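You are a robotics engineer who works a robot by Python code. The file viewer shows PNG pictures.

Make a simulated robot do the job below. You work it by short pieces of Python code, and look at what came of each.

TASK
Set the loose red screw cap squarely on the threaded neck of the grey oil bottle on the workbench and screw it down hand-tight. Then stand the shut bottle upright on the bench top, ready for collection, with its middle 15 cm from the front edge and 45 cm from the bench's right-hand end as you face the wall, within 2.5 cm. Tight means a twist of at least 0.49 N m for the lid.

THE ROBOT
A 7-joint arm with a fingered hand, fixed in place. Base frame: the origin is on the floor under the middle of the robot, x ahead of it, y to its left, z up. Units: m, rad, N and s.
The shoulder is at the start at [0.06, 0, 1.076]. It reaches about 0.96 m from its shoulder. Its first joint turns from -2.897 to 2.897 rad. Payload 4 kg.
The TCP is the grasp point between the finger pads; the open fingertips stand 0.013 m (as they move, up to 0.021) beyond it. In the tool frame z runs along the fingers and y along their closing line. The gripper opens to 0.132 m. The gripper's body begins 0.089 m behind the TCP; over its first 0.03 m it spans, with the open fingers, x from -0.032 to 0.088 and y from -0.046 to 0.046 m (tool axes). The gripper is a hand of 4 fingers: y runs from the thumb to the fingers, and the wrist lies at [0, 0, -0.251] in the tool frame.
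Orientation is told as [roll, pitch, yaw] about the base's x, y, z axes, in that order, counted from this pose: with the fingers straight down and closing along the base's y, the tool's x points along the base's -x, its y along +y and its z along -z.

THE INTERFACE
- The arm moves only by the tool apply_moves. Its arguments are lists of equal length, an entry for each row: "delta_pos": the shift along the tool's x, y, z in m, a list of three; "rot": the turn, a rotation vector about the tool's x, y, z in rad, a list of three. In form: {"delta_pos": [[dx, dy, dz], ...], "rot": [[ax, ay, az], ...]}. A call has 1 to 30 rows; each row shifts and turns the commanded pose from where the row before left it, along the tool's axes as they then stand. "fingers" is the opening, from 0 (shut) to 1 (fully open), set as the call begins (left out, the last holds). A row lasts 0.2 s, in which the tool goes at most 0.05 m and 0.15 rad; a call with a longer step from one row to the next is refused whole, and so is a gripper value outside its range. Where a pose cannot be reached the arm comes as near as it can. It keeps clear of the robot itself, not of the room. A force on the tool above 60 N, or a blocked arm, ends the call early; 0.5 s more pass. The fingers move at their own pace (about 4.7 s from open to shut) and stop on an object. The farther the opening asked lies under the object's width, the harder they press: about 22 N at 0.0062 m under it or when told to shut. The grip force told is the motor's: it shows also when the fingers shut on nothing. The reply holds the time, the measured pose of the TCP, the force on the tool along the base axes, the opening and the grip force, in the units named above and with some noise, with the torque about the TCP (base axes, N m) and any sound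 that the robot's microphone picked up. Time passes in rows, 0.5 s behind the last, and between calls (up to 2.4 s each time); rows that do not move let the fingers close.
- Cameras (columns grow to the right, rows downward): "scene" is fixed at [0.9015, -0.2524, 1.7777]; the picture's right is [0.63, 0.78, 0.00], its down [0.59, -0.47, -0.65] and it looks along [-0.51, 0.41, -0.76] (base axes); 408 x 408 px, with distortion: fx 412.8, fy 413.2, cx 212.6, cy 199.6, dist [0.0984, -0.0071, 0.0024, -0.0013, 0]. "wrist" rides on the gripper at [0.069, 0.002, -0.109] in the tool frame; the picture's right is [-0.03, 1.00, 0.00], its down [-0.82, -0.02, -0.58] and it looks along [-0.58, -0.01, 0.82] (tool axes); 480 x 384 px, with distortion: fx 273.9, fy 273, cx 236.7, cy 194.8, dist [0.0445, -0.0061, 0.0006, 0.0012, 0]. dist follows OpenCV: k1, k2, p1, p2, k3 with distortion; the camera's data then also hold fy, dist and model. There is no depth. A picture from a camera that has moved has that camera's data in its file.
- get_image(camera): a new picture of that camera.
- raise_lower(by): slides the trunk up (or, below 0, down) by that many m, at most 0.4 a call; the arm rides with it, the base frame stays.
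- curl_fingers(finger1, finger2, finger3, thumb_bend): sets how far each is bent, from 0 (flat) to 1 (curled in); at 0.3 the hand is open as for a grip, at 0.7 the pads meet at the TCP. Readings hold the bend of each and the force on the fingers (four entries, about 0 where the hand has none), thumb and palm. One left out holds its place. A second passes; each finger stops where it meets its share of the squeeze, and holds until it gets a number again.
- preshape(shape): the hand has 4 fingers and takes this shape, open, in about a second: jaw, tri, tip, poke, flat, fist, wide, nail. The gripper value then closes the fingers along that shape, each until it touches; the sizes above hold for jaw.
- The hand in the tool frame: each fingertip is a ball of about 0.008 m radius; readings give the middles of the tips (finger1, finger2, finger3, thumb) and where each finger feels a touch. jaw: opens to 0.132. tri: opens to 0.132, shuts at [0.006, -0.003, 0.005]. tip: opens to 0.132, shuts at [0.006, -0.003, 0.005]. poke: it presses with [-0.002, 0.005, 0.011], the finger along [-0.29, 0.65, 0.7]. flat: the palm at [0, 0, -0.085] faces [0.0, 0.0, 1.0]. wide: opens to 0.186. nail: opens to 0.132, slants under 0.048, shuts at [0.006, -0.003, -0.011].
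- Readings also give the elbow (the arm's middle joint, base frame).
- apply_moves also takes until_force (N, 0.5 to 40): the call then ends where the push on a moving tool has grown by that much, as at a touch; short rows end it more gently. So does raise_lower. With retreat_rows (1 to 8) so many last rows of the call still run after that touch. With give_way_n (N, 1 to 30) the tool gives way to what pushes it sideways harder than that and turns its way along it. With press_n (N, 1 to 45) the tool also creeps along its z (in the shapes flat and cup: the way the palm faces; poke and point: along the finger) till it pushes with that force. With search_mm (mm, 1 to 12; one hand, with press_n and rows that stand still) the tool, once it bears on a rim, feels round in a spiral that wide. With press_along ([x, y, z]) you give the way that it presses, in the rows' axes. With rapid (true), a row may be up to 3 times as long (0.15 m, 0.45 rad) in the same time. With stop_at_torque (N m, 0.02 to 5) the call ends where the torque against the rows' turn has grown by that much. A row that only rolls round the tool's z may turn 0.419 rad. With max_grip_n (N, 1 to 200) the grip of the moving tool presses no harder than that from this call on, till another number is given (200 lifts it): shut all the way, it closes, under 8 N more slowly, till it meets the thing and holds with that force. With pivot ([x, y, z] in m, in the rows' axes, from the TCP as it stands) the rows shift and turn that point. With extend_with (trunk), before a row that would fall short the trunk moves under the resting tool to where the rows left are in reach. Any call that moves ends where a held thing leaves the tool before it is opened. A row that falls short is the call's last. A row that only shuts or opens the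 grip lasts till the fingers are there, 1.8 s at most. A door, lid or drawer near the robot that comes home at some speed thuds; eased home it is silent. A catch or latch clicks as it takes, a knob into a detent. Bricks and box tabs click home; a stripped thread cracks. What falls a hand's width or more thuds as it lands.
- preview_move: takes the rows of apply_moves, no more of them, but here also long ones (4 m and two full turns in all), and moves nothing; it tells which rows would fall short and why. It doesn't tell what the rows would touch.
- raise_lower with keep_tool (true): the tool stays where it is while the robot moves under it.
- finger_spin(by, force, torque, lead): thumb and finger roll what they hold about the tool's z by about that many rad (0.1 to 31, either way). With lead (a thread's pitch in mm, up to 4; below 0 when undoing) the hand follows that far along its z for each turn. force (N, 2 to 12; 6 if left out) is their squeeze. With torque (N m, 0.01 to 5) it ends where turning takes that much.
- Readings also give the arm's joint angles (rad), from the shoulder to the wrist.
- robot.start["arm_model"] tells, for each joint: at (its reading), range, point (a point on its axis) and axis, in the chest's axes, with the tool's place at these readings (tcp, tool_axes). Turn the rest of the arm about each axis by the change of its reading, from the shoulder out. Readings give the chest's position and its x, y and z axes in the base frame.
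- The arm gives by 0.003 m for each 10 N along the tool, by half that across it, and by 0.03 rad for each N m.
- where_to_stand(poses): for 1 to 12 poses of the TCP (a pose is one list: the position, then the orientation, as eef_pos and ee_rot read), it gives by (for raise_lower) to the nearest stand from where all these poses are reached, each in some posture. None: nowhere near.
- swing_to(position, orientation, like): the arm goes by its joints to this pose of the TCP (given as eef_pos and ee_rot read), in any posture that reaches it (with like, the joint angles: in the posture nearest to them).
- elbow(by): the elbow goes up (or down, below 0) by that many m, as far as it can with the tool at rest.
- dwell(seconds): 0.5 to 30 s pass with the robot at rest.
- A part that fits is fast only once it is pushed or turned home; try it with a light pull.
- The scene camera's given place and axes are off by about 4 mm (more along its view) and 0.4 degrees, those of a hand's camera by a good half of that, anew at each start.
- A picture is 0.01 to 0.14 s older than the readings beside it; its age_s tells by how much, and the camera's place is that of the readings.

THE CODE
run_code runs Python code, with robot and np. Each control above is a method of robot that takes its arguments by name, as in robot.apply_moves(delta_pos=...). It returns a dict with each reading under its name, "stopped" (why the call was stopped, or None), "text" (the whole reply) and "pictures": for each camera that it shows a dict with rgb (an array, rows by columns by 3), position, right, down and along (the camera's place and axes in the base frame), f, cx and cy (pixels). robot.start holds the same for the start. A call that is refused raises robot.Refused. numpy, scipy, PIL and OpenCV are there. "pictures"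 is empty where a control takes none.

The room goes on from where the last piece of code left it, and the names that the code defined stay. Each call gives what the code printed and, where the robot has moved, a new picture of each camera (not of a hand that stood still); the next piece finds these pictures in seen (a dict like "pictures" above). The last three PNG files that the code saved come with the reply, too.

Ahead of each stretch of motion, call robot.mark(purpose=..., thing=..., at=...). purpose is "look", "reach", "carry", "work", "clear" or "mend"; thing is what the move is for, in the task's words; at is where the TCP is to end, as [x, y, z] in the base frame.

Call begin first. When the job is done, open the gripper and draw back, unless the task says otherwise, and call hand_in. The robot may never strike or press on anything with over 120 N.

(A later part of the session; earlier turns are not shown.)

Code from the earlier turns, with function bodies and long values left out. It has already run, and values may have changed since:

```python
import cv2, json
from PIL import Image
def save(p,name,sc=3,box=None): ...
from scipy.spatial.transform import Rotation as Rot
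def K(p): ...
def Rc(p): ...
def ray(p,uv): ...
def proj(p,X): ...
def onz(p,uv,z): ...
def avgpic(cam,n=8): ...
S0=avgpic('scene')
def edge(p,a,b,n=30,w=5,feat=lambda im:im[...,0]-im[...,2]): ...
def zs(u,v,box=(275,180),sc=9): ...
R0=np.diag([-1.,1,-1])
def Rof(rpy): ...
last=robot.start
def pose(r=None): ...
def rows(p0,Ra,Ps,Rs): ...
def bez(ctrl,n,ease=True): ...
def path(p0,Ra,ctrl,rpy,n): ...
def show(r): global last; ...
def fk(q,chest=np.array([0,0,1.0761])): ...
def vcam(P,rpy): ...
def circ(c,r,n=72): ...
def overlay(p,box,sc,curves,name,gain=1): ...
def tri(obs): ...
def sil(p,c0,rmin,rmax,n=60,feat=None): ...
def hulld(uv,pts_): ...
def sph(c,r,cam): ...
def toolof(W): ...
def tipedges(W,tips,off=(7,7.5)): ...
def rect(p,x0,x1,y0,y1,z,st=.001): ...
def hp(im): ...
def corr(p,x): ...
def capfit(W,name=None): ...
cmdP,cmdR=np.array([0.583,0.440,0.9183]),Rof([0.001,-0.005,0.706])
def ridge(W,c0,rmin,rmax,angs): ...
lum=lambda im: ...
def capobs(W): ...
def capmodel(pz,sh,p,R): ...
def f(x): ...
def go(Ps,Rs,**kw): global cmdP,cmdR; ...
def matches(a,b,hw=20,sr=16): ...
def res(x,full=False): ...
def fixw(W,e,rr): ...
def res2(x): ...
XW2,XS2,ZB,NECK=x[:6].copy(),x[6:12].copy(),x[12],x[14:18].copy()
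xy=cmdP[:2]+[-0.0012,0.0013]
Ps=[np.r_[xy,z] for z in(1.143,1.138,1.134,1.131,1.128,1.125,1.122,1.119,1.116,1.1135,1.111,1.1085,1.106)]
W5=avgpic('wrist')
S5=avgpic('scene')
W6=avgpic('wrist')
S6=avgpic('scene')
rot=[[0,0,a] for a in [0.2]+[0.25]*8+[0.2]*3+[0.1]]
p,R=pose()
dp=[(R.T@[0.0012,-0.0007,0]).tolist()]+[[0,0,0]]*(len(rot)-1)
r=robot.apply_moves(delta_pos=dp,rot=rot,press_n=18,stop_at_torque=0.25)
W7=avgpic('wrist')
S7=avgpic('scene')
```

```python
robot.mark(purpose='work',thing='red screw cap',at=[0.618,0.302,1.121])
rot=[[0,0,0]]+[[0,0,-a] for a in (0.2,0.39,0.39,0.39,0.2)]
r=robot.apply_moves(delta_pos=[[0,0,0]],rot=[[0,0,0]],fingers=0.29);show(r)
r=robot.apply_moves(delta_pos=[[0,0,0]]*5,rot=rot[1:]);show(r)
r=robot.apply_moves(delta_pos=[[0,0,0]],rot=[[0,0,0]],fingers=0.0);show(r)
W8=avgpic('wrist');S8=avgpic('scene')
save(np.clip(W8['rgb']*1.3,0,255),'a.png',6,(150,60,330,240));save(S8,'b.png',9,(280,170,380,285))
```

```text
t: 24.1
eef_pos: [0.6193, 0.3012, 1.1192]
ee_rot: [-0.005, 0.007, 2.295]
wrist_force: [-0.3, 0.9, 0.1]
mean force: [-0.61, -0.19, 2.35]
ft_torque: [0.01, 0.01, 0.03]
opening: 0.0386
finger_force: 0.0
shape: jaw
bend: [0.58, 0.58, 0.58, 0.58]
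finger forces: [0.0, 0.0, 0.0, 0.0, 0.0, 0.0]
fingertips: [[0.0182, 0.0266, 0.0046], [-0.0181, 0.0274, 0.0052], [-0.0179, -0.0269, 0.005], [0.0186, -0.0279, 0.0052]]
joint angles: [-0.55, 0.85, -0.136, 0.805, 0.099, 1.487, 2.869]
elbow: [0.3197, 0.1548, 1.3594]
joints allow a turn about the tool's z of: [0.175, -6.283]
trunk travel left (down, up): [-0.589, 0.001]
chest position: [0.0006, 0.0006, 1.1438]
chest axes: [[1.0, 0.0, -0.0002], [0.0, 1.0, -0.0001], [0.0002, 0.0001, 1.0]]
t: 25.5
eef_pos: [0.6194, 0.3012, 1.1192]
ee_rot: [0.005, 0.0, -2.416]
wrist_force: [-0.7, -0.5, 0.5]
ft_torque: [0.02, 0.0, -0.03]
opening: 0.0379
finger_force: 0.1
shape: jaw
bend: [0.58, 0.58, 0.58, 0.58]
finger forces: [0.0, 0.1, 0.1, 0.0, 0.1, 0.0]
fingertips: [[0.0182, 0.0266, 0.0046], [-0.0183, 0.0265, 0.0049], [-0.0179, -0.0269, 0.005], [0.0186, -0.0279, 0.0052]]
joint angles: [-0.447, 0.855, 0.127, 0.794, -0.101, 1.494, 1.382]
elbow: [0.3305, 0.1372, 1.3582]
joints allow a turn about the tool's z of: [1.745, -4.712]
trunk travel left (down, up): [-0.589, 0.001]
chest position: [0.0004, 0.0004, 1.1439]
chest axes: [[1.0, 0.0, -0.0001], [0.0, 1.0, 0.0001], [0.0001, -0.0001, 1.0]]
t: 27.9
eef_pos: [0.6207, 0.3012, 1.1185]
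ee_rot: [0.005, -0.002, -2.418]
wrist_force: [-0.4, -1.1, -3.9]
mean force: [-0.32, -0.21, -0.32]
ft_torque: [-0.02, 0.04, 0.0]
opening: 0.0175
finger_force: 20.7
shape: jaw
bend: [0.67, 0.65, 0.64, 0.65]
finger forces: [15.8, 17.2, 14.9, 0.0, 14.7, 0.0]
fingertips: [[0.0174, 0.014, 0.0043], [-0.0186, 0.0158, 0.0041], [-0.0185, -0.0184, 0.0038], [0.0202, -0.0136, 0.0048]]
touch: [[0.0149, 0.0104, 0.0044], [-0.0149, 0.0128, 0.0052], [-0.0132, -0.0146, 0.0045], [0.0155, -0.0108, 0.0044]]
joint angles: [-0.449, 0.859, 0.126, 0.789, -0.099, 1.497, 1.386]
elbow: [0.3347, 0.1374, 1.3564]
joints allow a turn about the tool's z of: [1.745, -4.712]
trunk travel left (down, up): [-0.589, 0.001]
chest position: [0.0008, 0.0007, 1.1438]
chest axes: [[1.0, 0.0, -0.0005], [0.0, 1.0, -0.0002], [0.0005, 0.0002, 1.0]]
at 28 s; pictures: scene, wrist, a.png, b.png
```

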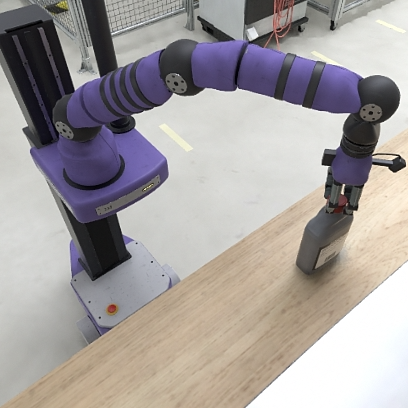

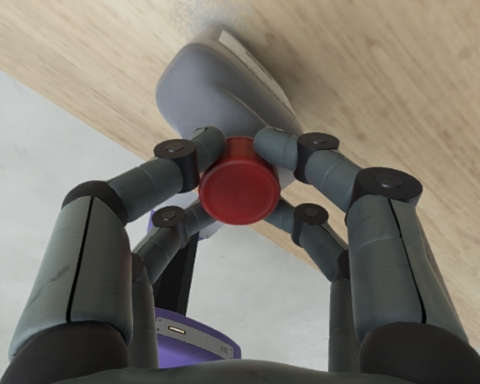

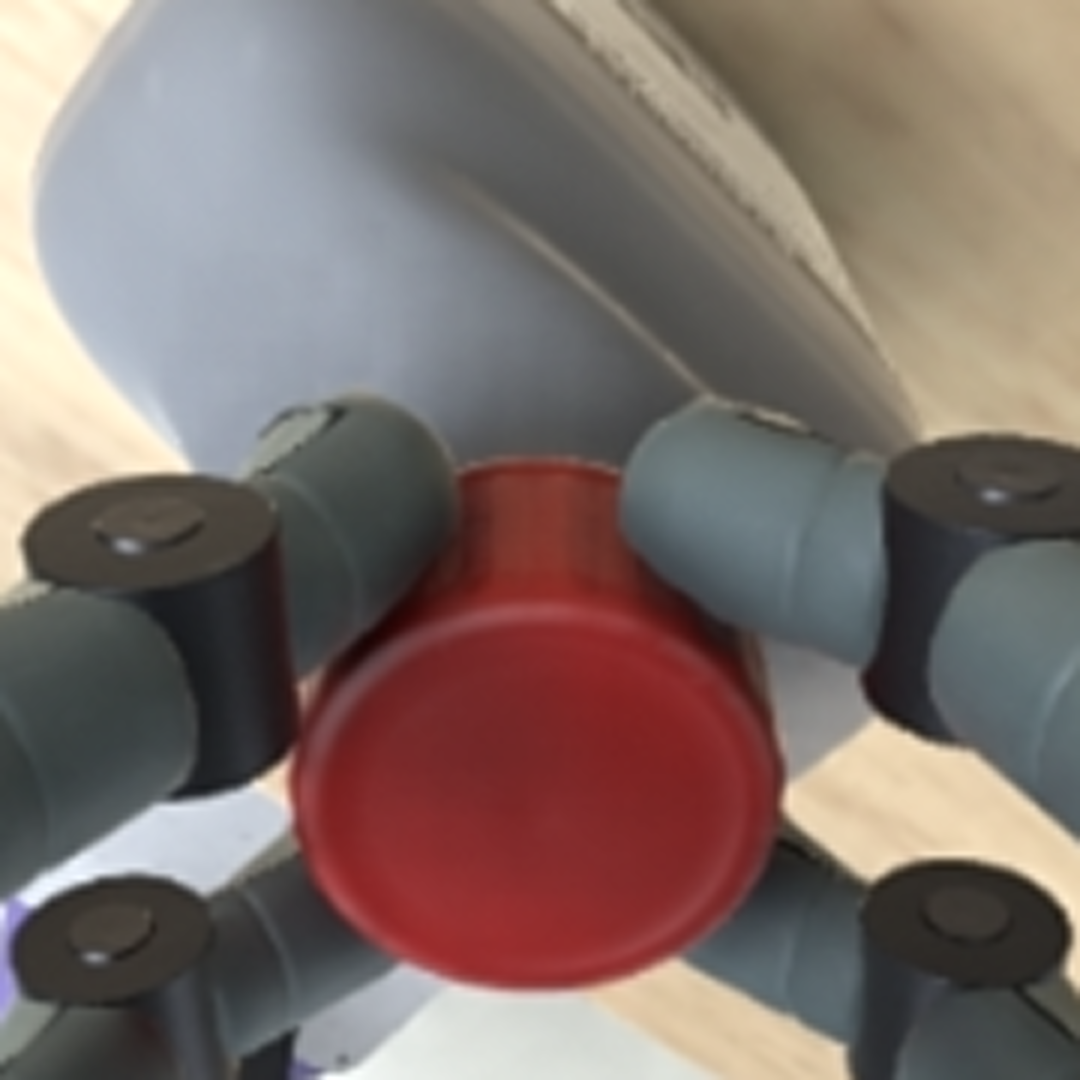

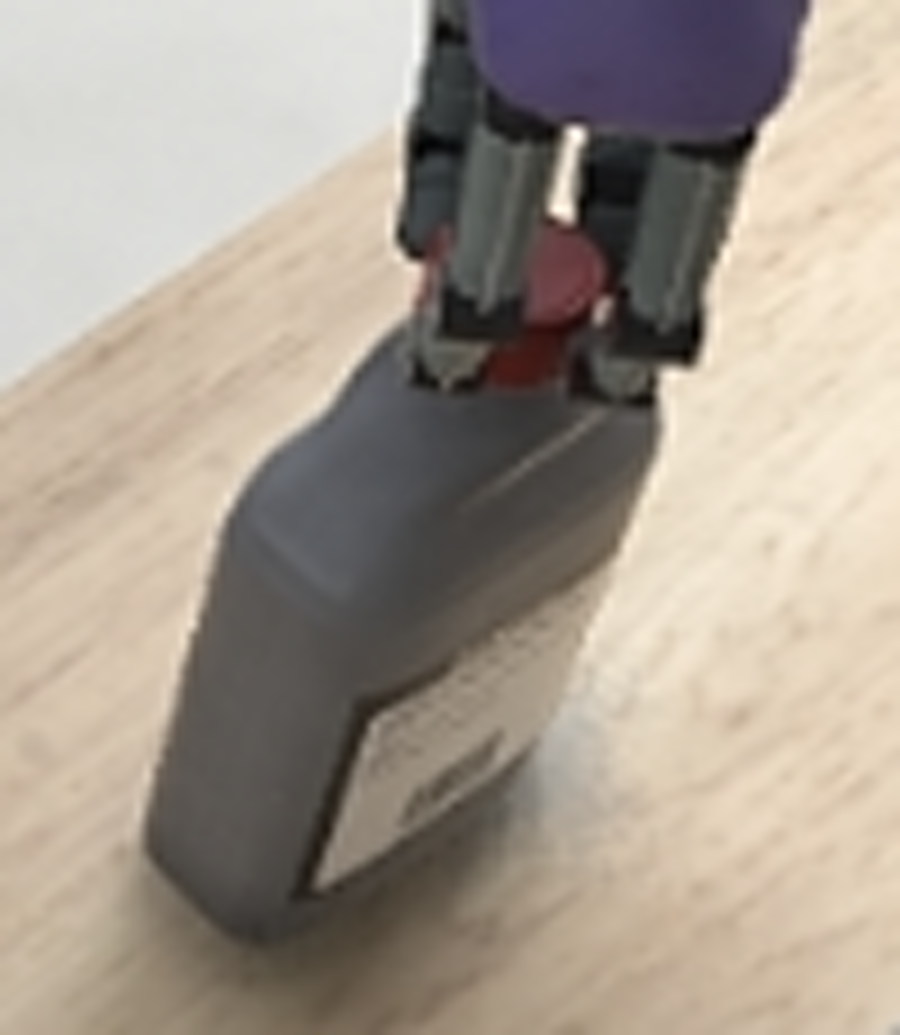

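```python
robot.mark(purpose='work',thing='red screw cap',at=[0.619,0.301,1.118])
p,R=pose()
r=robot.apply_moves(delta_pos=[(R.T@[-0.001,0,0]).tolist()]+[[0,0,0]]*5,rot=[[0,0,0]]*6,press_n=42);show(r)
W9=avgpic('wrist');S9=avgpic('scene')
save(np.clip(W9['rgb']*1.3,0,255),'a.png',6,(150,60,330,240));save(S9,'b.png',9,(280,170,380,285))
```

```text
t: 29.5
eef_pos: [0.6181, 0.3021, 1.1149]
ee_rot: [0.012, 0.028, -2.417]
wrist_force: [3.9, -0.3, 39.9]
mean force: [2.24, 0.35, 27.08]
ft_torque: [-0.05, 0.07, 0.08]
opening: 0.0198
finger_force: 22.1
shape: jaw
bend: [0.68, 0.67, 0.66, 0.65]
finger forces: [28.5, 28.5, 24.2, 0.0, 23.4, 0.0]
fingertips: [[0.0177, 0.013, 0.003], [-0.0177, 0.0142, 0.003], [-0.0171, -0.0167, 0.003], [0.0199, -0.0134, 0.0035]]
touch: [[0.0145, 0.0098, 0.0032], [-0.0159, 0.0123, 0.0034], [-0.0156, -0.0138, 0.0029], [0.0172, -0.0109, 0.0042]]
joint angles: [-0.445, 0.834, 0.124, 0.855, -0.099, 1.431, 1.386]
elbow: [0.3251, 0.1304, 1.3627]
joints allow a turn about the tool's z of: [1.745, -4.712]
trunk travel left (down, up): [-0.589, 0.001]
chest position: [-0.0019, -0.0007, 1.1442]
chest axes: [[1.0, 0.0, 0.0021], [0.0, 1.0, 0.0012], [-0.0021, -0.0012, 1.0]]
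at 30 s; pictures: scene, wrist, a.png, b.png
```

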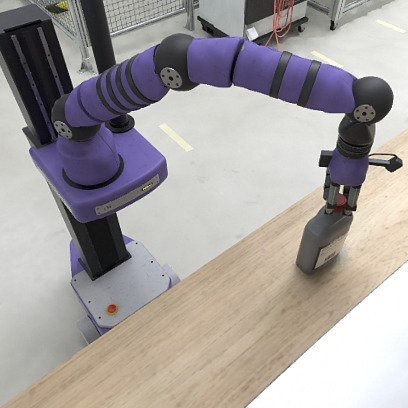

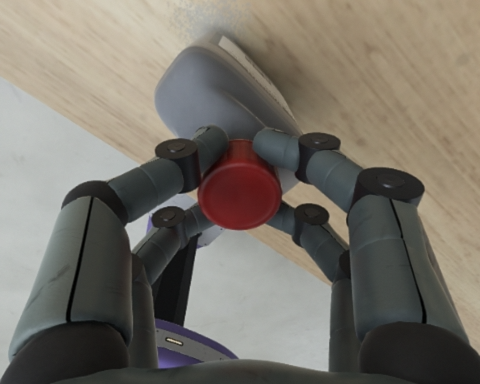

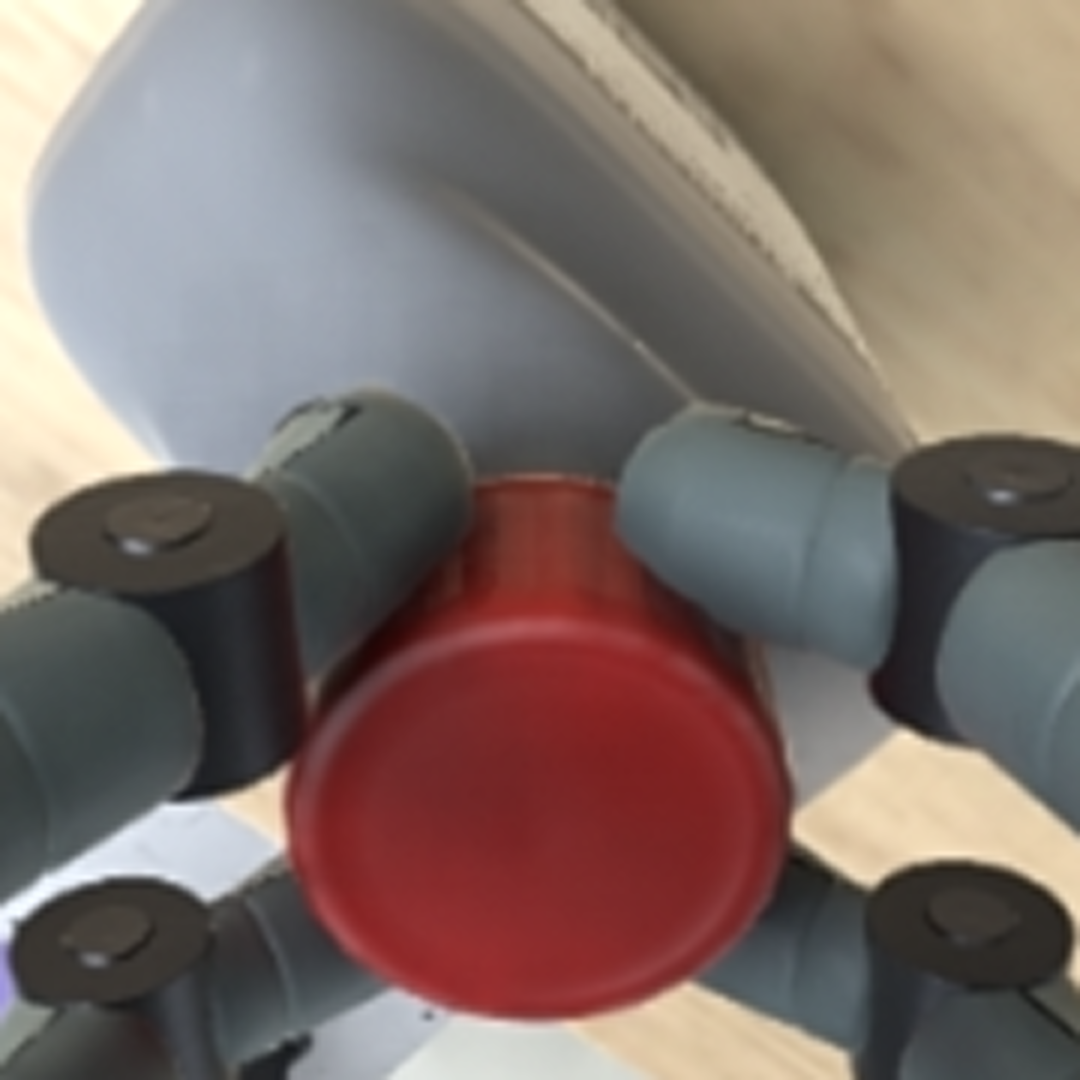

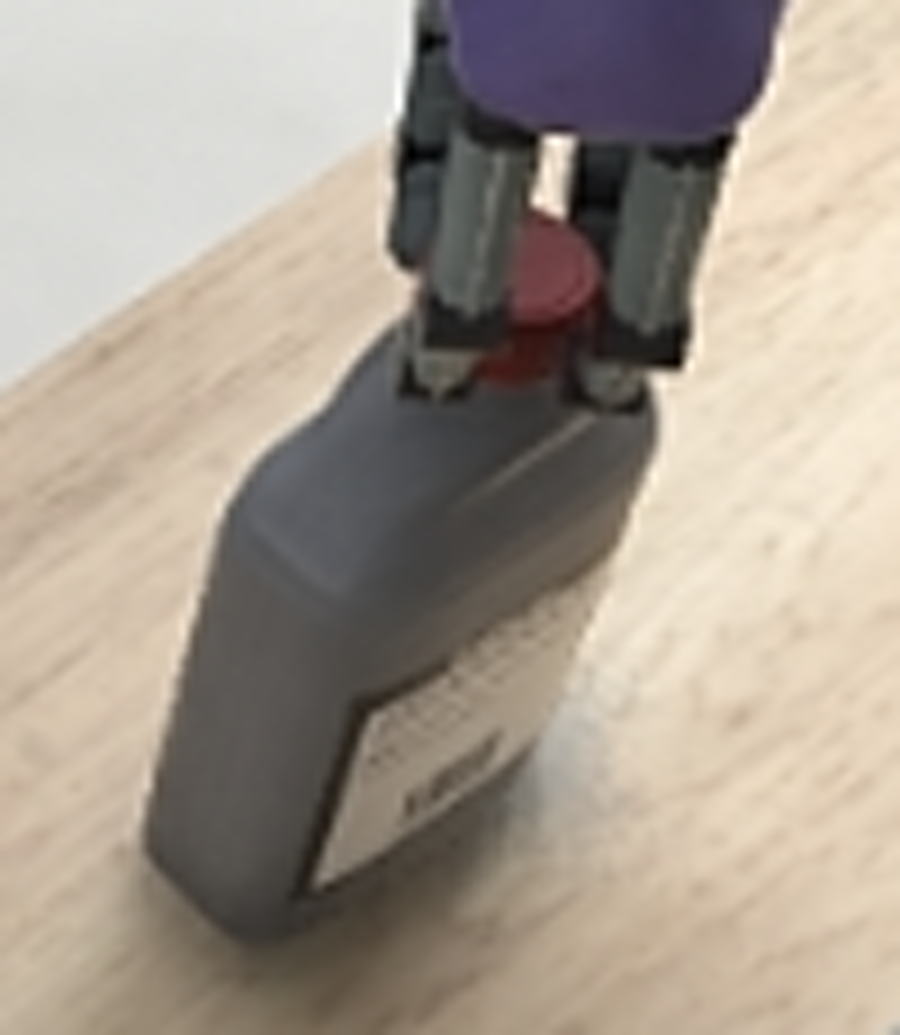

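```python
robot.mark(purpose='work',thing='red screw cap',at=[0.619,0.301,1.115])
n=8
r=robot.apply_moves(delta_pos=[[0,0,0]]*n,rot=[[0,0,0.06]]*n,press_n=44,stop_at_torque=0.58);show(r)
W10=avgpic('wrist');S10=avgpic('scene')
save(np.clip(W10['rgb']*1.3,0,255),'a.png',6,(150,60,330,240));save(S10,'b.png',9,(280,170,380,285))
```

```text
t: 32.7
eef_pos: [0.6167, 0.3027, 1.112]
ee_rot: [-0.01, 0.024, -2.877]
wrist_force: [-0.3, 0.4, 41.6]
ft_torque: [-0.03, 0.19, 0.59]
opening: 0.0202
finger_force: 21.4
shape: jaw
bend: [0.7, 0.67, 0.65, 0.66]
finger forces: [40.0, 24.1, 48.1, 0.0, 22.0, 0.0]
fingertips: [[0.018, 0.0111, 0.0017], [-0.0186, 0.0141, 0.0038], [-0.018, -0.018, 0.0018], [0.0211, -0.0113, 0.0032]]
touch: [[0.0154, 0.0099, 0.0023], [-0.0151, 0.0108, 0.0035], [-0.0149, -0.0166, 0.0022], [0.0164, -0.0107, 0.0039]]
joint angles: [-0.48, 0.829, 0.033, 0.867, -0.019, 1.421, 1.813]
elbow: [0.323, 0.139, 1.3658]
joints allow a turn about the tool's z of: [1.396, -5.236]
trunk travel left (down, up): [-0.589, 0.001]
chest position: [-0.0023, -0.0008, 1.144]
chest axes: [[1.0, 0.0, 0.0025], [0.0, 1.0, 0.0012], [-0.0025, -0.0012, 1.0]]
at 33 s; pictures: scene, wrist, a.png, b.png
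```

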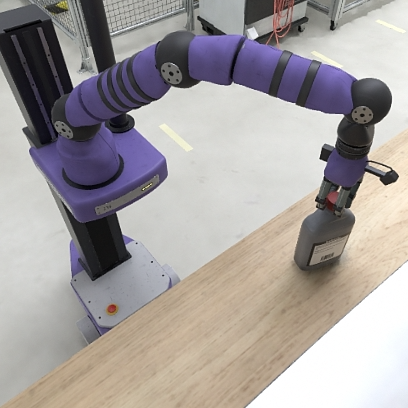

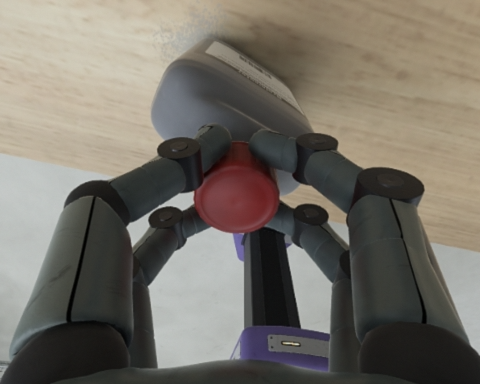

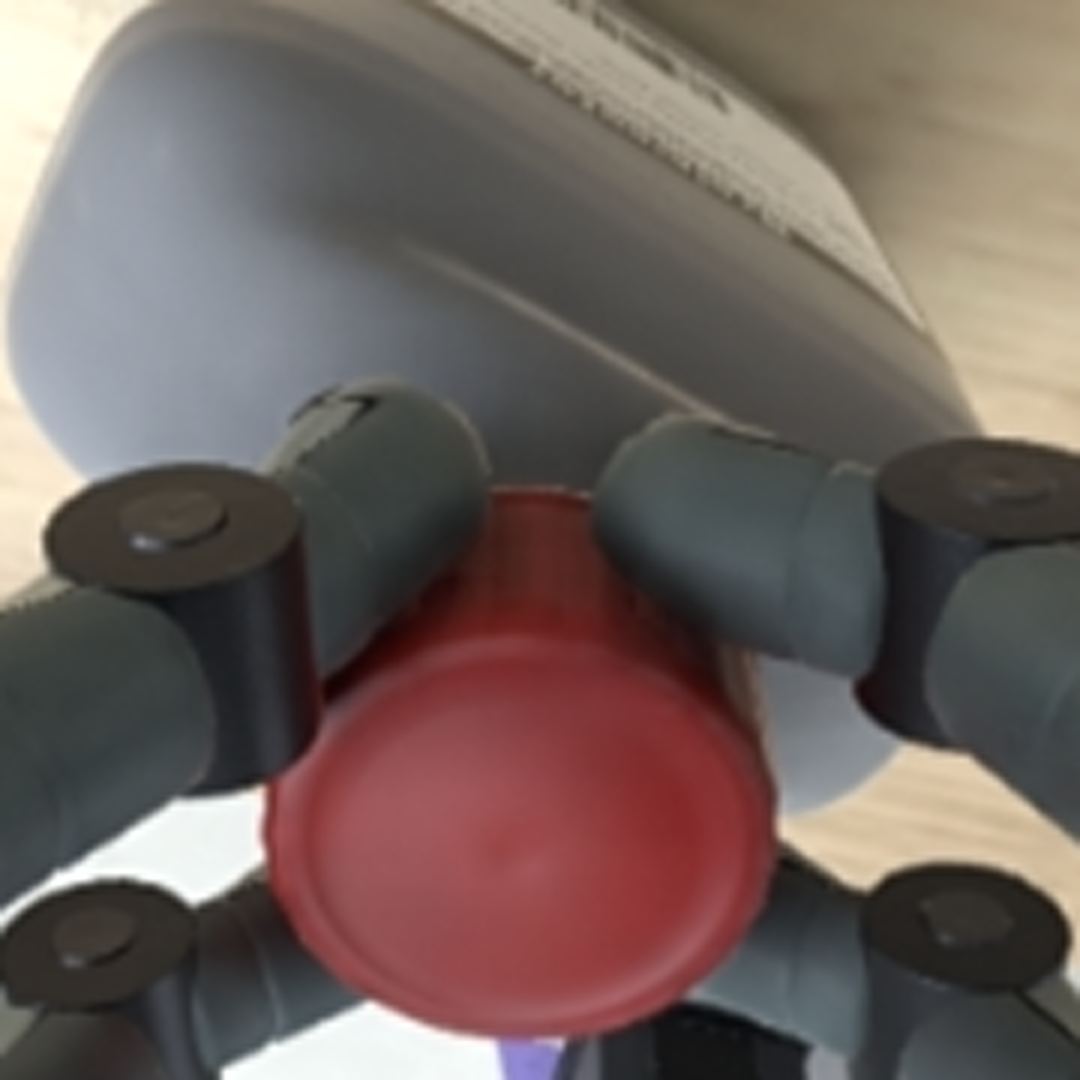

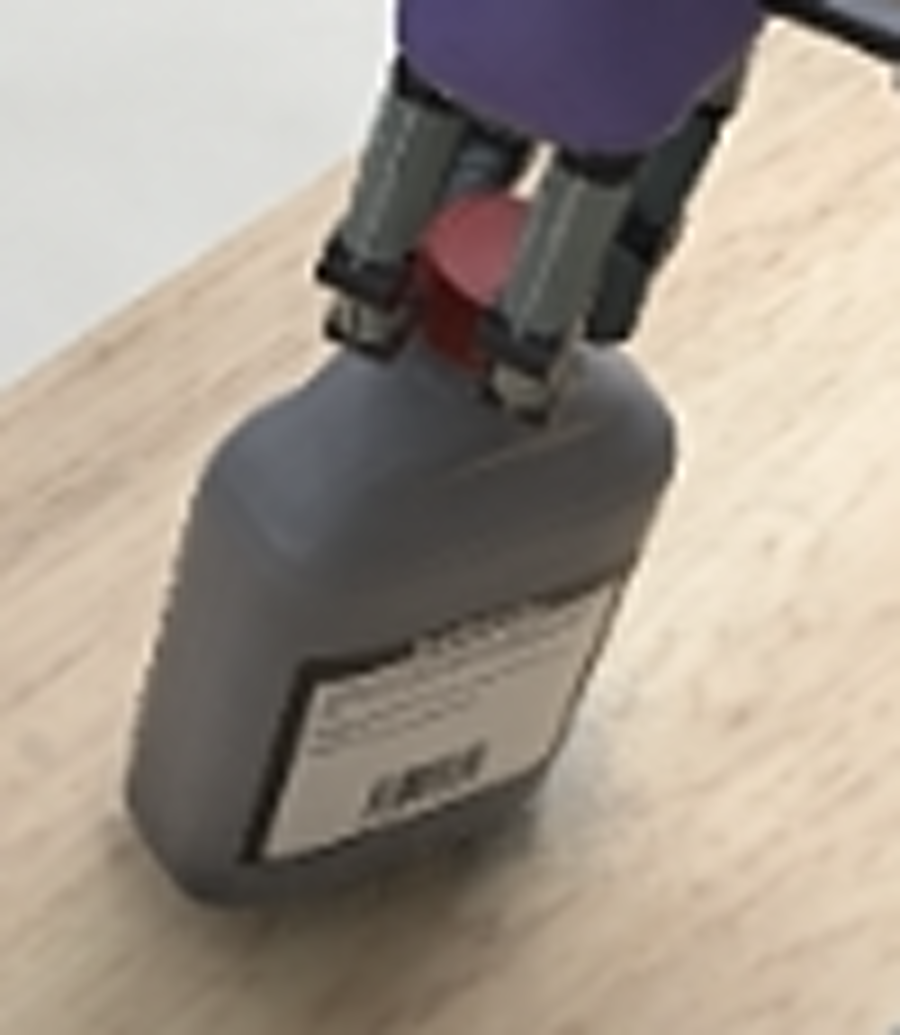

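```python
r=robot.dwell(seconds=0.5);show(r)
```

```text
t: 33.2
eef_pos: [0.6167, 0.3027, 1.112]
ee_rot: [-0.01, 0.024, -2.877]
wrist_force: [-1.1, 0.3, 42.6]
mean force: [-0.9, -0.43, 42.64]
ft_torque: [-0.03, 0.17, 0.58]
opening: 0.0202
finger_force: 22.0
shape: jaw
bend: [0.7, 0.67, 0.65, 0.66]
finger forces: [40.1, 24.1, 48.1, 0.0, 22.1, 0.0]
fingertips: [[0.018, 0.0111, 0.0017], [-0.0186, 0.0141, 0.0038], [-0.018, -0.018, 0.0018], [0.0211, -0.0113, 0.0032]]
touch: [[0.0144, 0.009, 0.0016], [-0.0144, 0.0115, 0.0027], [-0.0155, -0.0163, 0.0022], [0.0161, -0.0102, 0.0028]]
joint angles: [-0.482, 0.829, 0.033, 0.867, -0.019, 1.421, 1.813]
elbow: [0.3235, 0.1396, 1.366]
trunk travel left (down, up): [-0.589, 0.001]
chest position: [-0.0023, -0.0007, 1.1441]
chest axes: [[1.0, 0.0, 0.0025], [0.0, 1.0, 0.0012], [-0.0025, -0.0012, 1.0]]
at 33 s; pictures: scene, wrist
```

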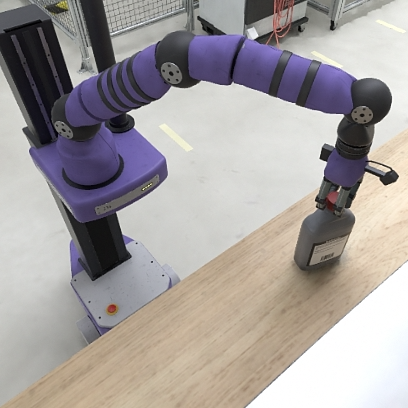

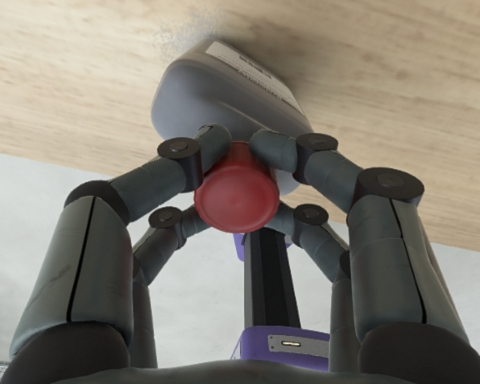

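```python
TGT=np.array([0.458+0.15,-0.4985+0.45])
robot.mark(purpose='carry',thing='grey oil bottle',at=[TGT[0],TGT[1],1.116])
r=robot.apply_moves(delta_pos=[[0,0,-d] for d in(0.007,0.008,0.008,0.01,0.01)],rot=[[0,0,0]]*5);show(r)
W11=avgpic('wrist');S11=avgpic('scene')
save(np.clip(W11['rgb']*1.3,0,255),'a.png',6,(150,60,330,240));save(S11,'b.png',9,(280,170,380,285))
```

```text
t: 35.3
eef_pos: [0.6208, 0.3041, 1.1291]
ee_rot: [0.003, 0.005, -2.897]
wrist_force: [0.6, -0.6, -8.5]
ft_torque: [-0.02, 0.01, 0.0]
opening: 0.0161
finger_force: 21.7
shape: jaw
bend: [0.69, 0.67, 0.63, 0.67]
finger forces: [23.7, 24.4, 27.8, 0.0, 24.7, 0.0]
fingertips: [[0.0175, 0.0109, 0.0024], [-0.0176, 0.0134, 0.0044], [-0.0181, -0.0198, 0.004], [0.0219, -0.011, 0.0024]]
touch: [[0.0146, 0.0081, 0.0039], [-0.0143, 0.0098, 0.0043], [-0.0148, -0.0171, 0.0046], [0.0167, -0.0107, 0.0029]]
joint angles: [-0.489, 0.855, 0.023, 0.763, -0.019, 1.52, 1.831]
elbow: [0.3285, 0.1455, 1.3586]
joints allow a turn about the tool's z of: [1.222, -5.061]
trunk travel left (down, up): [-0.589, 0.001]
chest position: [0.0011, 0.0002, 1.1435]
chest axes: [[1.0, 0.0, -0.0008], [0.0, 1.0, -0.0004], [0.0008, 0.0004, 1.0]]
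at 35 s; pictures: scene, wrist, a.png, b.png
```

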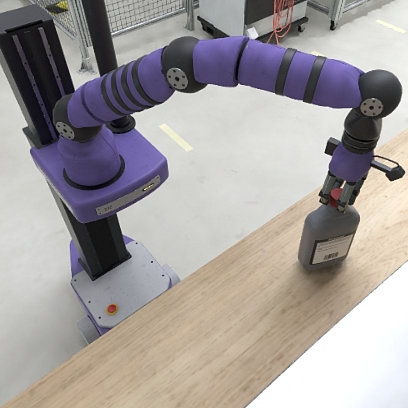

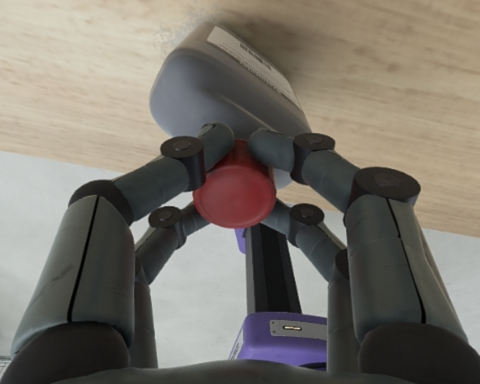

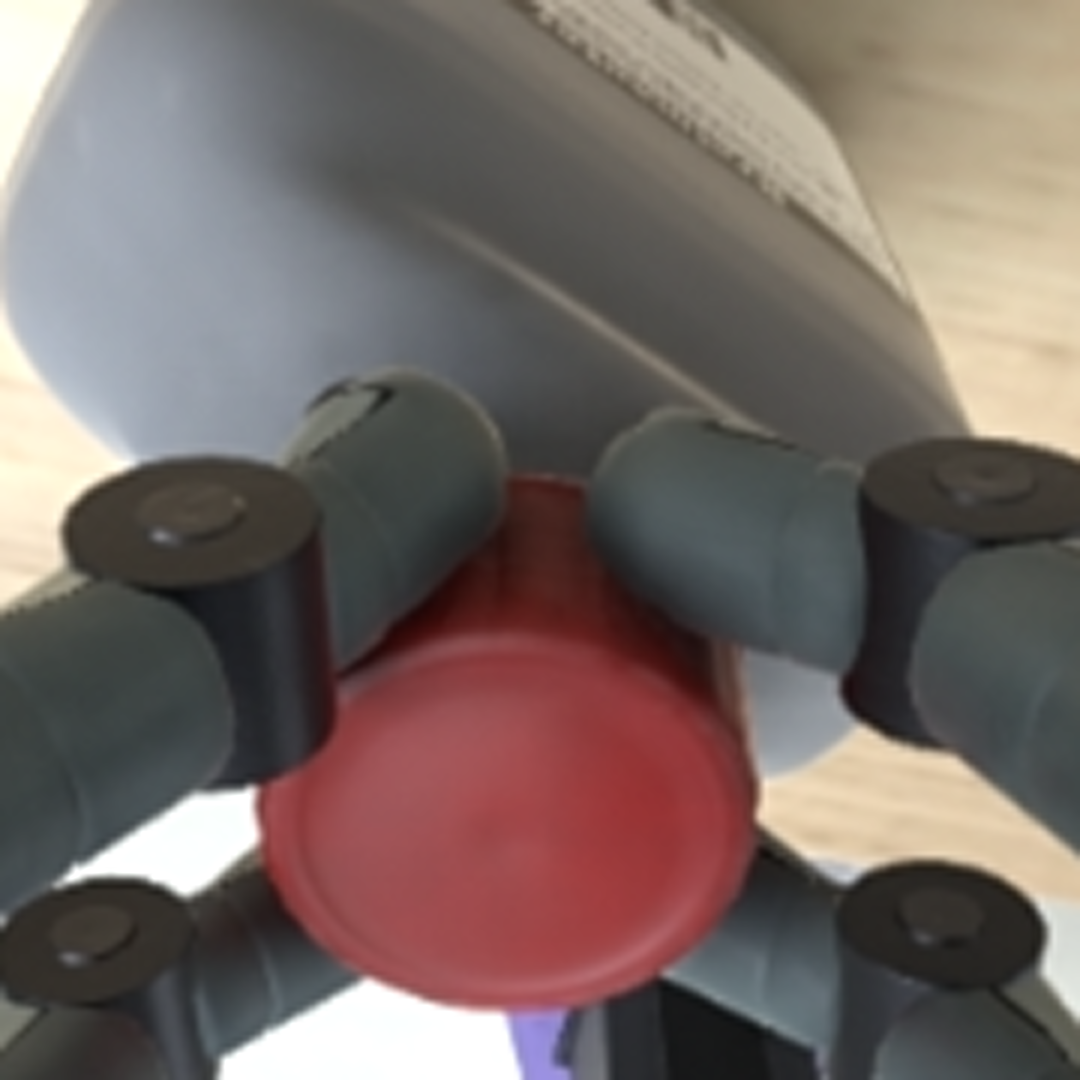

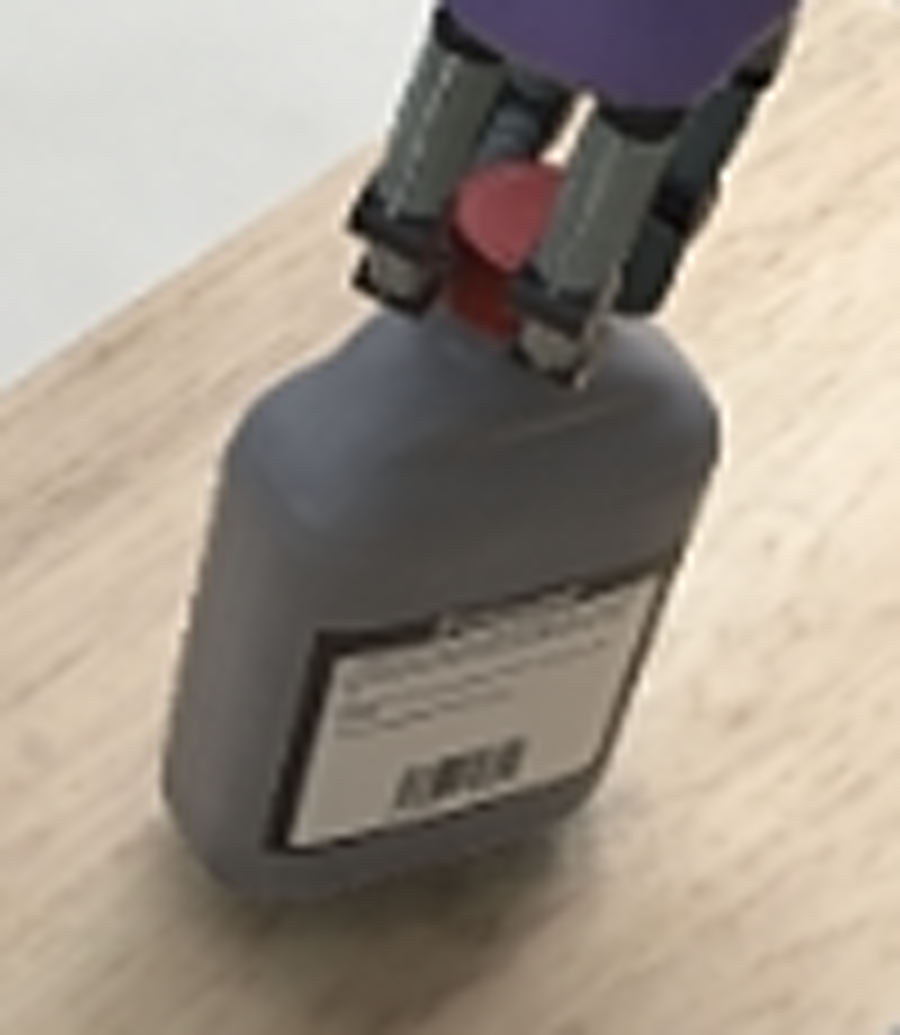

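```python
V10=corr(fixw(W10,[0.6167,0.3027,1.112],[-0.01,0.024,-2.877]),XW2);V11=corr(fixw(W11,last['eef_pos'],last['ee_rot']),XW2);SC=corr(S0,XS2)
def crop(p,b,sc,g=1.4): return cv2.resize(np.clip(p['rgb'][b[1]:b[3],b[0]:b[2]]*g,0,255).astype(np.uint8),None,fx=sc,fy=sc,interpolation=cv2.INTER_CUBIC)
Image.fromarray(np.hstack([crop(W10,(190,10,320,130),6),crop(W11,(190,10,320,130),6)])).save('a.png')
Image.fromarray(np.hstack([crop(S10,(295,225,360,275),12),crop(S11,(295,225,360,275),12)])).save('b.png')
```

```text
at 35 s; pictures: a.png, b.png
```

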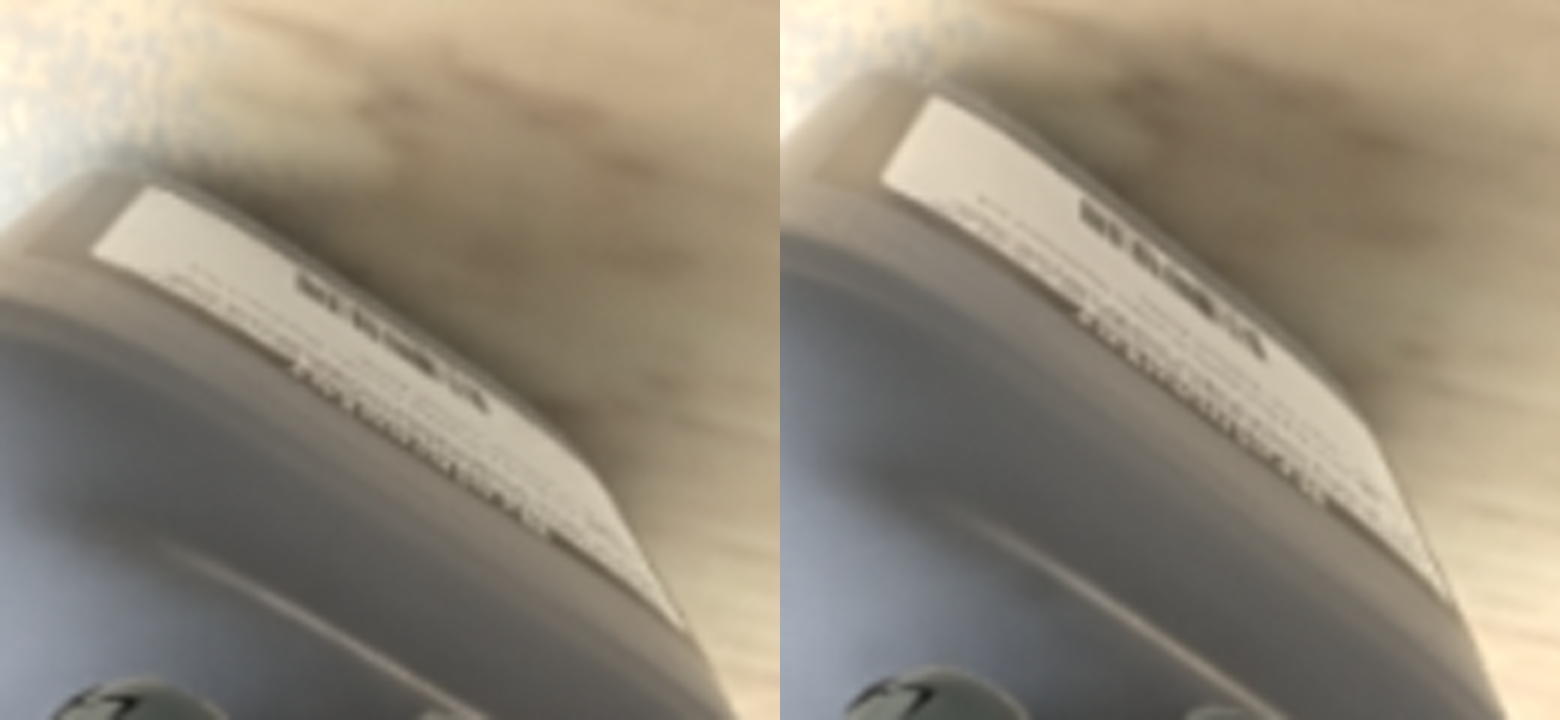

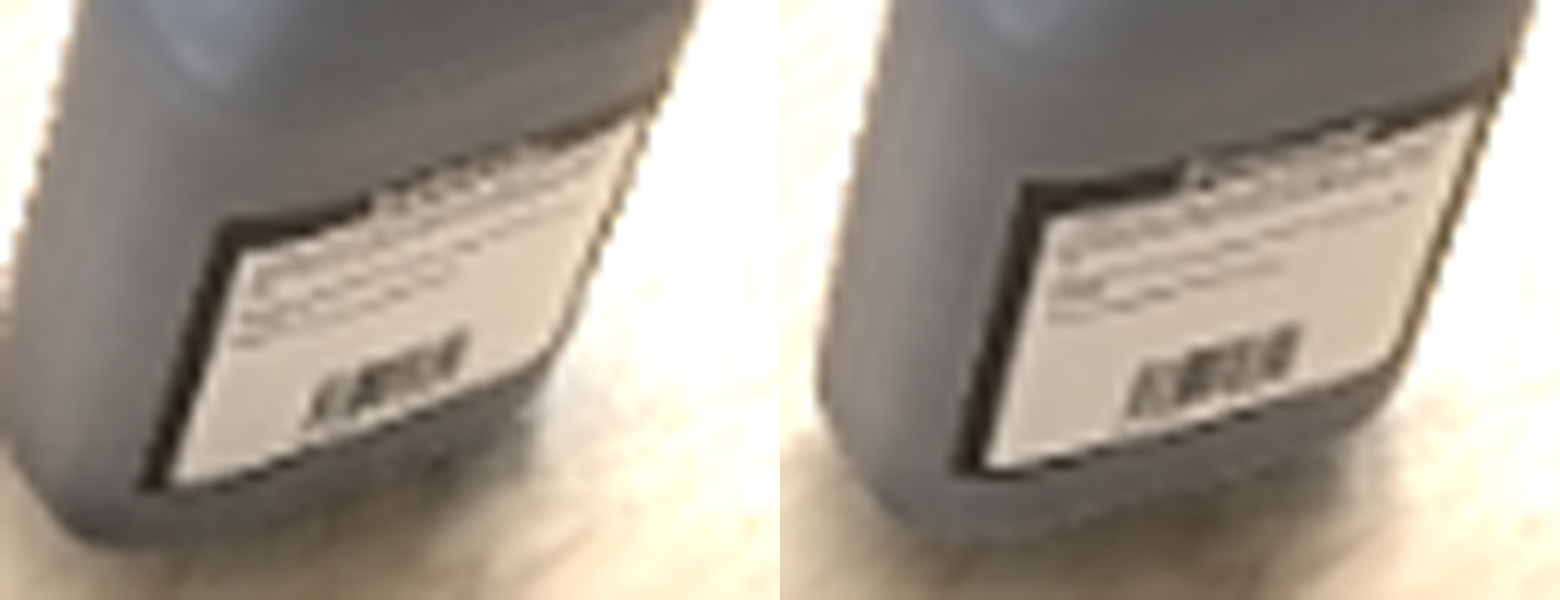

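```python
zw=lambda L:np.array([zs(u,v,(190,10),6) for u,v in L]);zc=lambda L:np.array([zs(u,v,(295,225),12) for u,v in L])
w10=zw([(150,185),(91,253),(686,632),(595,475),(395,343)]);w11=zw([(155,94),(100,181),(672,603),(587,425),(392,278)])
s10=zc([(543,350),(640,117),(241,255),(168,487),(387,380)]);s11=zc([(614,356),(698,105),(266,219),(201,468),(434,373)])
w10=np.r_[w10,[zs(520,840,(150,60),6)]];w11=np.r_[w11,[zs(507,824,(150,60),6)]]
s10=np.r_[s10,[zs(505,250,(280,170),9)]];s11=np.r_[s11,[zs(540,217,(280,170),9)]]
A=np.array([tri([(V10,a),(SC,b)])[0] for a,b in zip(w10,s10)]);B=np.array([tri([(V11,a),(SC,b)])[0] for a,b in zip(w11,s11)])
print(A,B,sep='\n')
Rb,e=Rot.align_vectors(B-B.mean(0),A-A.mean(0));print(Rb.as_rotvec(),e)
up=Rb.apply([0,0,1]);base=Rb.apply(np.r_[A[5,:2],ZB]-A.mean(0))+B.mean(0);print('up',up,'base',base)
d=B[1]-B[2];psi=np.arctan2(d[1],d[0]);print('long axis',psi)
p,R=pose()
Rl=Rot.from_rotvec([0,0,np.pi/2-psi])*Rot.from_rotvec(np.cross(up,[0,0,1]))
off=Rl.apply(base-p);print('off',off)
Rn=Rl.as_matrix()@R;rpy=Rot.from_matrix(Rn@R0).as_euler('xyz');print(rpy)
cmdP,cmdR=p+[0,0,.0025],R
end=np.r_[TGT-off[:2],ZB-off[2]+.0025+.008]
Ps,Rs=path(cmdP,cmdR,[[0.617,0.27,1.168],[end[0],end[1]+.02,1.18],end],rpy,13)
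print(Ps);dp,dr=rows(cmdP,cmdR,Ps,Rs);print(robot.preview_move(delta_pos=dp,rot=dr)['text'])
```

```text
[[0.6531 0.3382 0.9267]
 [0.6531 0.3386 1.006 ]
 [0.6284 0.2548 1.0073]
 [0.6286 0.2557 0.9258]
 [0.6437 0.2964 0.9445]
 [0.6141 0.3044 1.1228]]
[[0.6671 0.337  0.9425]
 [0.6632 0.3374 1.0213]
 [0.6312 0.2558 1.0203]
 [0.6345 0.2563 0.9385]
 [0.6526 0.2966 0.9569]
 [0.6181 0.3067 1.1367]]
[ 0.0057 -0.0351 -0.094 ] 0.0027975268434026145
up [-0.0353 -0.004   0.9994] base [0.6256 0.3071 0.9119]
long axis 1.196389528279986
off [-0.0034  0.001  -0.2172]
[-0.0016 -0.0302 -2.5225]
[[ 0.6201  0.295   1.138 ]
 [ 0.6191  0.2742  1.1458]
 [ 0.6179  0.2416  1.153 ]
 [ 0.6169  0.2085  1.1576]
 [ 0.616   0.1752  1.1606]
 [ 0.6152  0.1419  1.1623]
 [ 0.6144  0.1085  1.1628]
 [ 0.6137  0.075   1.1619]
 [ 0.613   0.0417  1.1595]
 [ 0.6123  0.0086  1.1548]
 [ 0.6118 -0.0236  1.1462]
 [ 0.6115 -0.043   1.1354]
 [ 0.6114 -0.0495  1.1265]]
every row is in reach
fingertips at the last pose, as now bent (base frame): [[0.63, -0.05, 1.12], [0.601, -0.072, 1.12], [0.582, -0.045, 1.12], [0.621, -0.03, 1.12]]
at 35 s; pictures: scene, wrist
```

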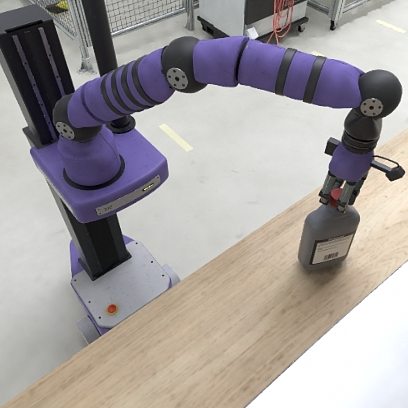

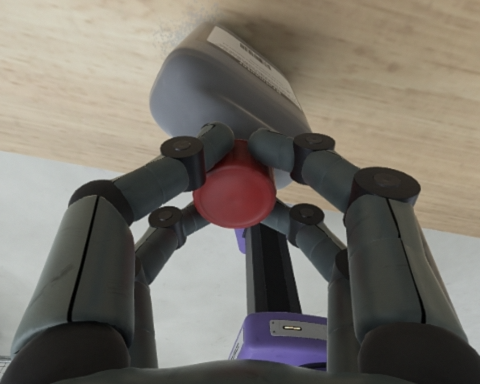

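```python
robot.mark(purpose='carry',thing='grey oil bottle',at=[float(end[0]),float(end[1]),1.116])
r=go(Ps,Rs)
if r['stopped'] is None and r['wrist_force'][2]<-5:
    Ps=[cmdP-[0,0,.0025*k] for k in range(1,8)]
    r=go(Ps,[cmdR]*len(Ps),until_force=9)
W12=avgpic('wrist');S12=avgpic('scene')
save(S12,'b.png',6,(150,240,290,390))
```

```text
t: 38.9
eef_pos: [0.609, -0.0532, 1.1232]
ee_rot: [-0.005, -0.03, -2.524]
wrist_force: [0.4, -0.4, -8.5]
ft_torque: [0.0, 0.0, 0.0]
opening: 0.0162
finger_force: 22.1
shape: jaw
bend: [0.69, 0.67, 0.63, 0.67]
finger forces: [23.7, 24.3, 27.7, 0.0, 25.0, 0.1]
fingertips: [[0.0175, 0.0109, 0.0024], [-0.0176, 0.0134, 0.0044], [-0.0181, -0.0198, 0.004], [0.0219, -0.011, 0.0024]]
touch: [[0.0142, 0.0082, 0.0039], [-0.0149, 0.0094, 0.0036], [-0.015, -0.0177, 0.0048], [0.0173, -0.0093, 0.0031]]
joint angles: [0.091, 0.565, 0.005, 1.3, -0.019, 1.299, 0.871]
elbow: [0.2875, -0.0205, 1.4359]
joints allow a turn about the tool's z of: [2.793, -4.363]
trunk travel left (down, up): [-0.589, 0.001]
chest position: [0.001, -0.0002, 1.1436]
chest axes: [[1.0, 0.0, -0.0007], [0.0, 1.0, 0.0], [0.0007, 0.0, 1.0]]
t: 40.7
eef_pos: [0.609, -0.0509, 1.1166]
ee_rot: [-0.003, -0.028, -2.524]
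wrist_force: [0.7, -0.5, -5.0]
ft_torque: [-0.04, -0.07, -0.01]
opening: 0.0162
finger_force: 21.7
shape: jaw
bend: [0.7, 0.67, 0.63, 0.67]
finger forces: [24.0, 24.7, 27.7, 0.1, 25.2, 0.0]
fingertips: [[0.0175, 0.0109, 0.0024], [-0.0176, 0.0134, 0.0044], [-0.0181, -0.0198, 0.004], [0.0219, -0.011, 0.0024]]
touch: [[0.0152, 0.008, 0.0038], [-0.0149, 0.0094, 0.0043], [-0.0147, -0.017, 0.0039], [0.0161, -0.0103, 0.0031]]
joint angles: [0.089, 0.567, 0.003, 1.319, -0.017, 1.278, 0.873]
elbow: [0.2871, -0.0202, 1.4353]
joints allow a turn about the tool's z of: [2.793, -4.363]
trunk travel left (down, up): [-0.589, 0.001]
chest position: [0.0007, -0.0003, 1.1435]
chest axes: [[1.0, 0.0, -0.0005], [0.0, 1.0, 0.0], [0.0005, 0.0, 1.0]]
stopped in row 6: the force on the tool changed by as much as was asked; the commanded pose now lies on the row's line, as far along as the tool got
at 41 s; pictures: scene, wrist, b.png
```

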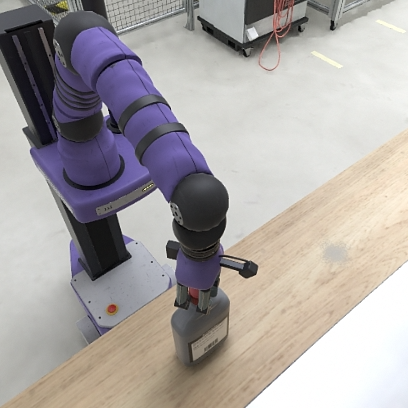

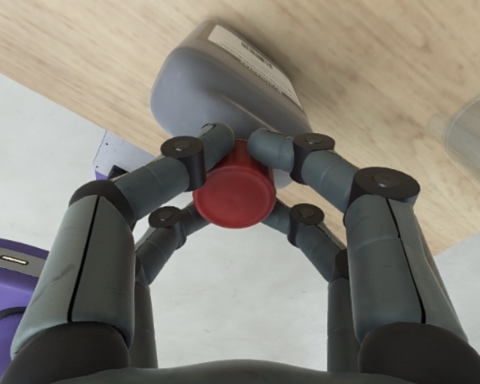

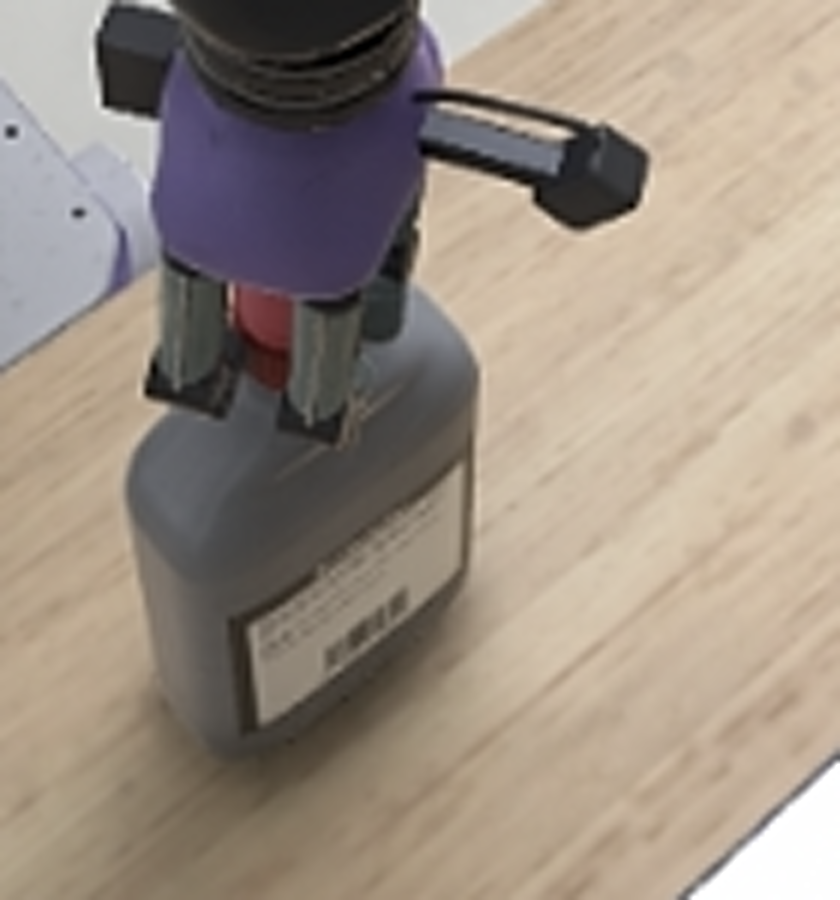

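```python
r=robot.apply_moves(delta_pos=[[0,0,0.0016]],rot=[[0,0,0]]);print(r['eef_pos'],r['wrist_force'],r['ft_torque']);last=r
robot.mark(purpose='clear',thing='grey oil bottle',at=[0.55,-0.055,1.25])
cmdP,cmdR=pose()
Ps,Rs=path(cmdP,cmdR,[cmdP+[0,0,.06],cmdP+[0,0,.11],[0.55,-0.055,1.25]],[0,0,-2.524],7)
r=go([cmdP]+list(Ps),[cmdR]+Rs,fingers=0.42)
W13=avgpic('wrist');S13=avgpic('scene')
save(S13,'b.png',6,(130,220,290,390));save(W13,'a.png',3)
```

```text
[0.6091, -0.0508, 1.1165] [0.7, -1.0, -2.1] [-0.05, -0.05, 0.01]
t: 44.4
eef_pos: [0.5494, -0.0553, 1.2458]
ee_rot: [-0.001, 0.003, -2.522]
wrist_force: [0.8, 0.1, -0.6]
ft_torque: [-0.01, 0.04, 0.03]
opening: 0.056
finger_force: 0.1
shape: jaw
bend: [0.53, 0.53, 0.53, 0.53]
finger forces: [0.1, 0.0, 0.1, 0.1, 0.0, 0.0]
fingertips: [[0.0181, 0.0356, 0.0056], [-0.0186, 0.0362, 0.0054], [-0.0175, -0.0359, 0.005], [0.0172, -0.036, 0.0052]]
joint angles: [0.108, 0.344, -0.005, 1.285, 0.003, 1.513, 0.836]
elbow: [0.2169, -0.0175, 1.4791]
joints allow a turn about the tool's z of: [2.269, -4.014]
trunk travel left (down, up): [-0.589, 0.001]
chest position: [0.0002, 0.0, 1.1447]
chest axes: [[1.0, 0.0, -0.0001], [0.0, 1.0, 0.0], [0.0001, 0.0, 1.0]]
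at 44 s; pictures: scene, wrist, b.png, a.png
```

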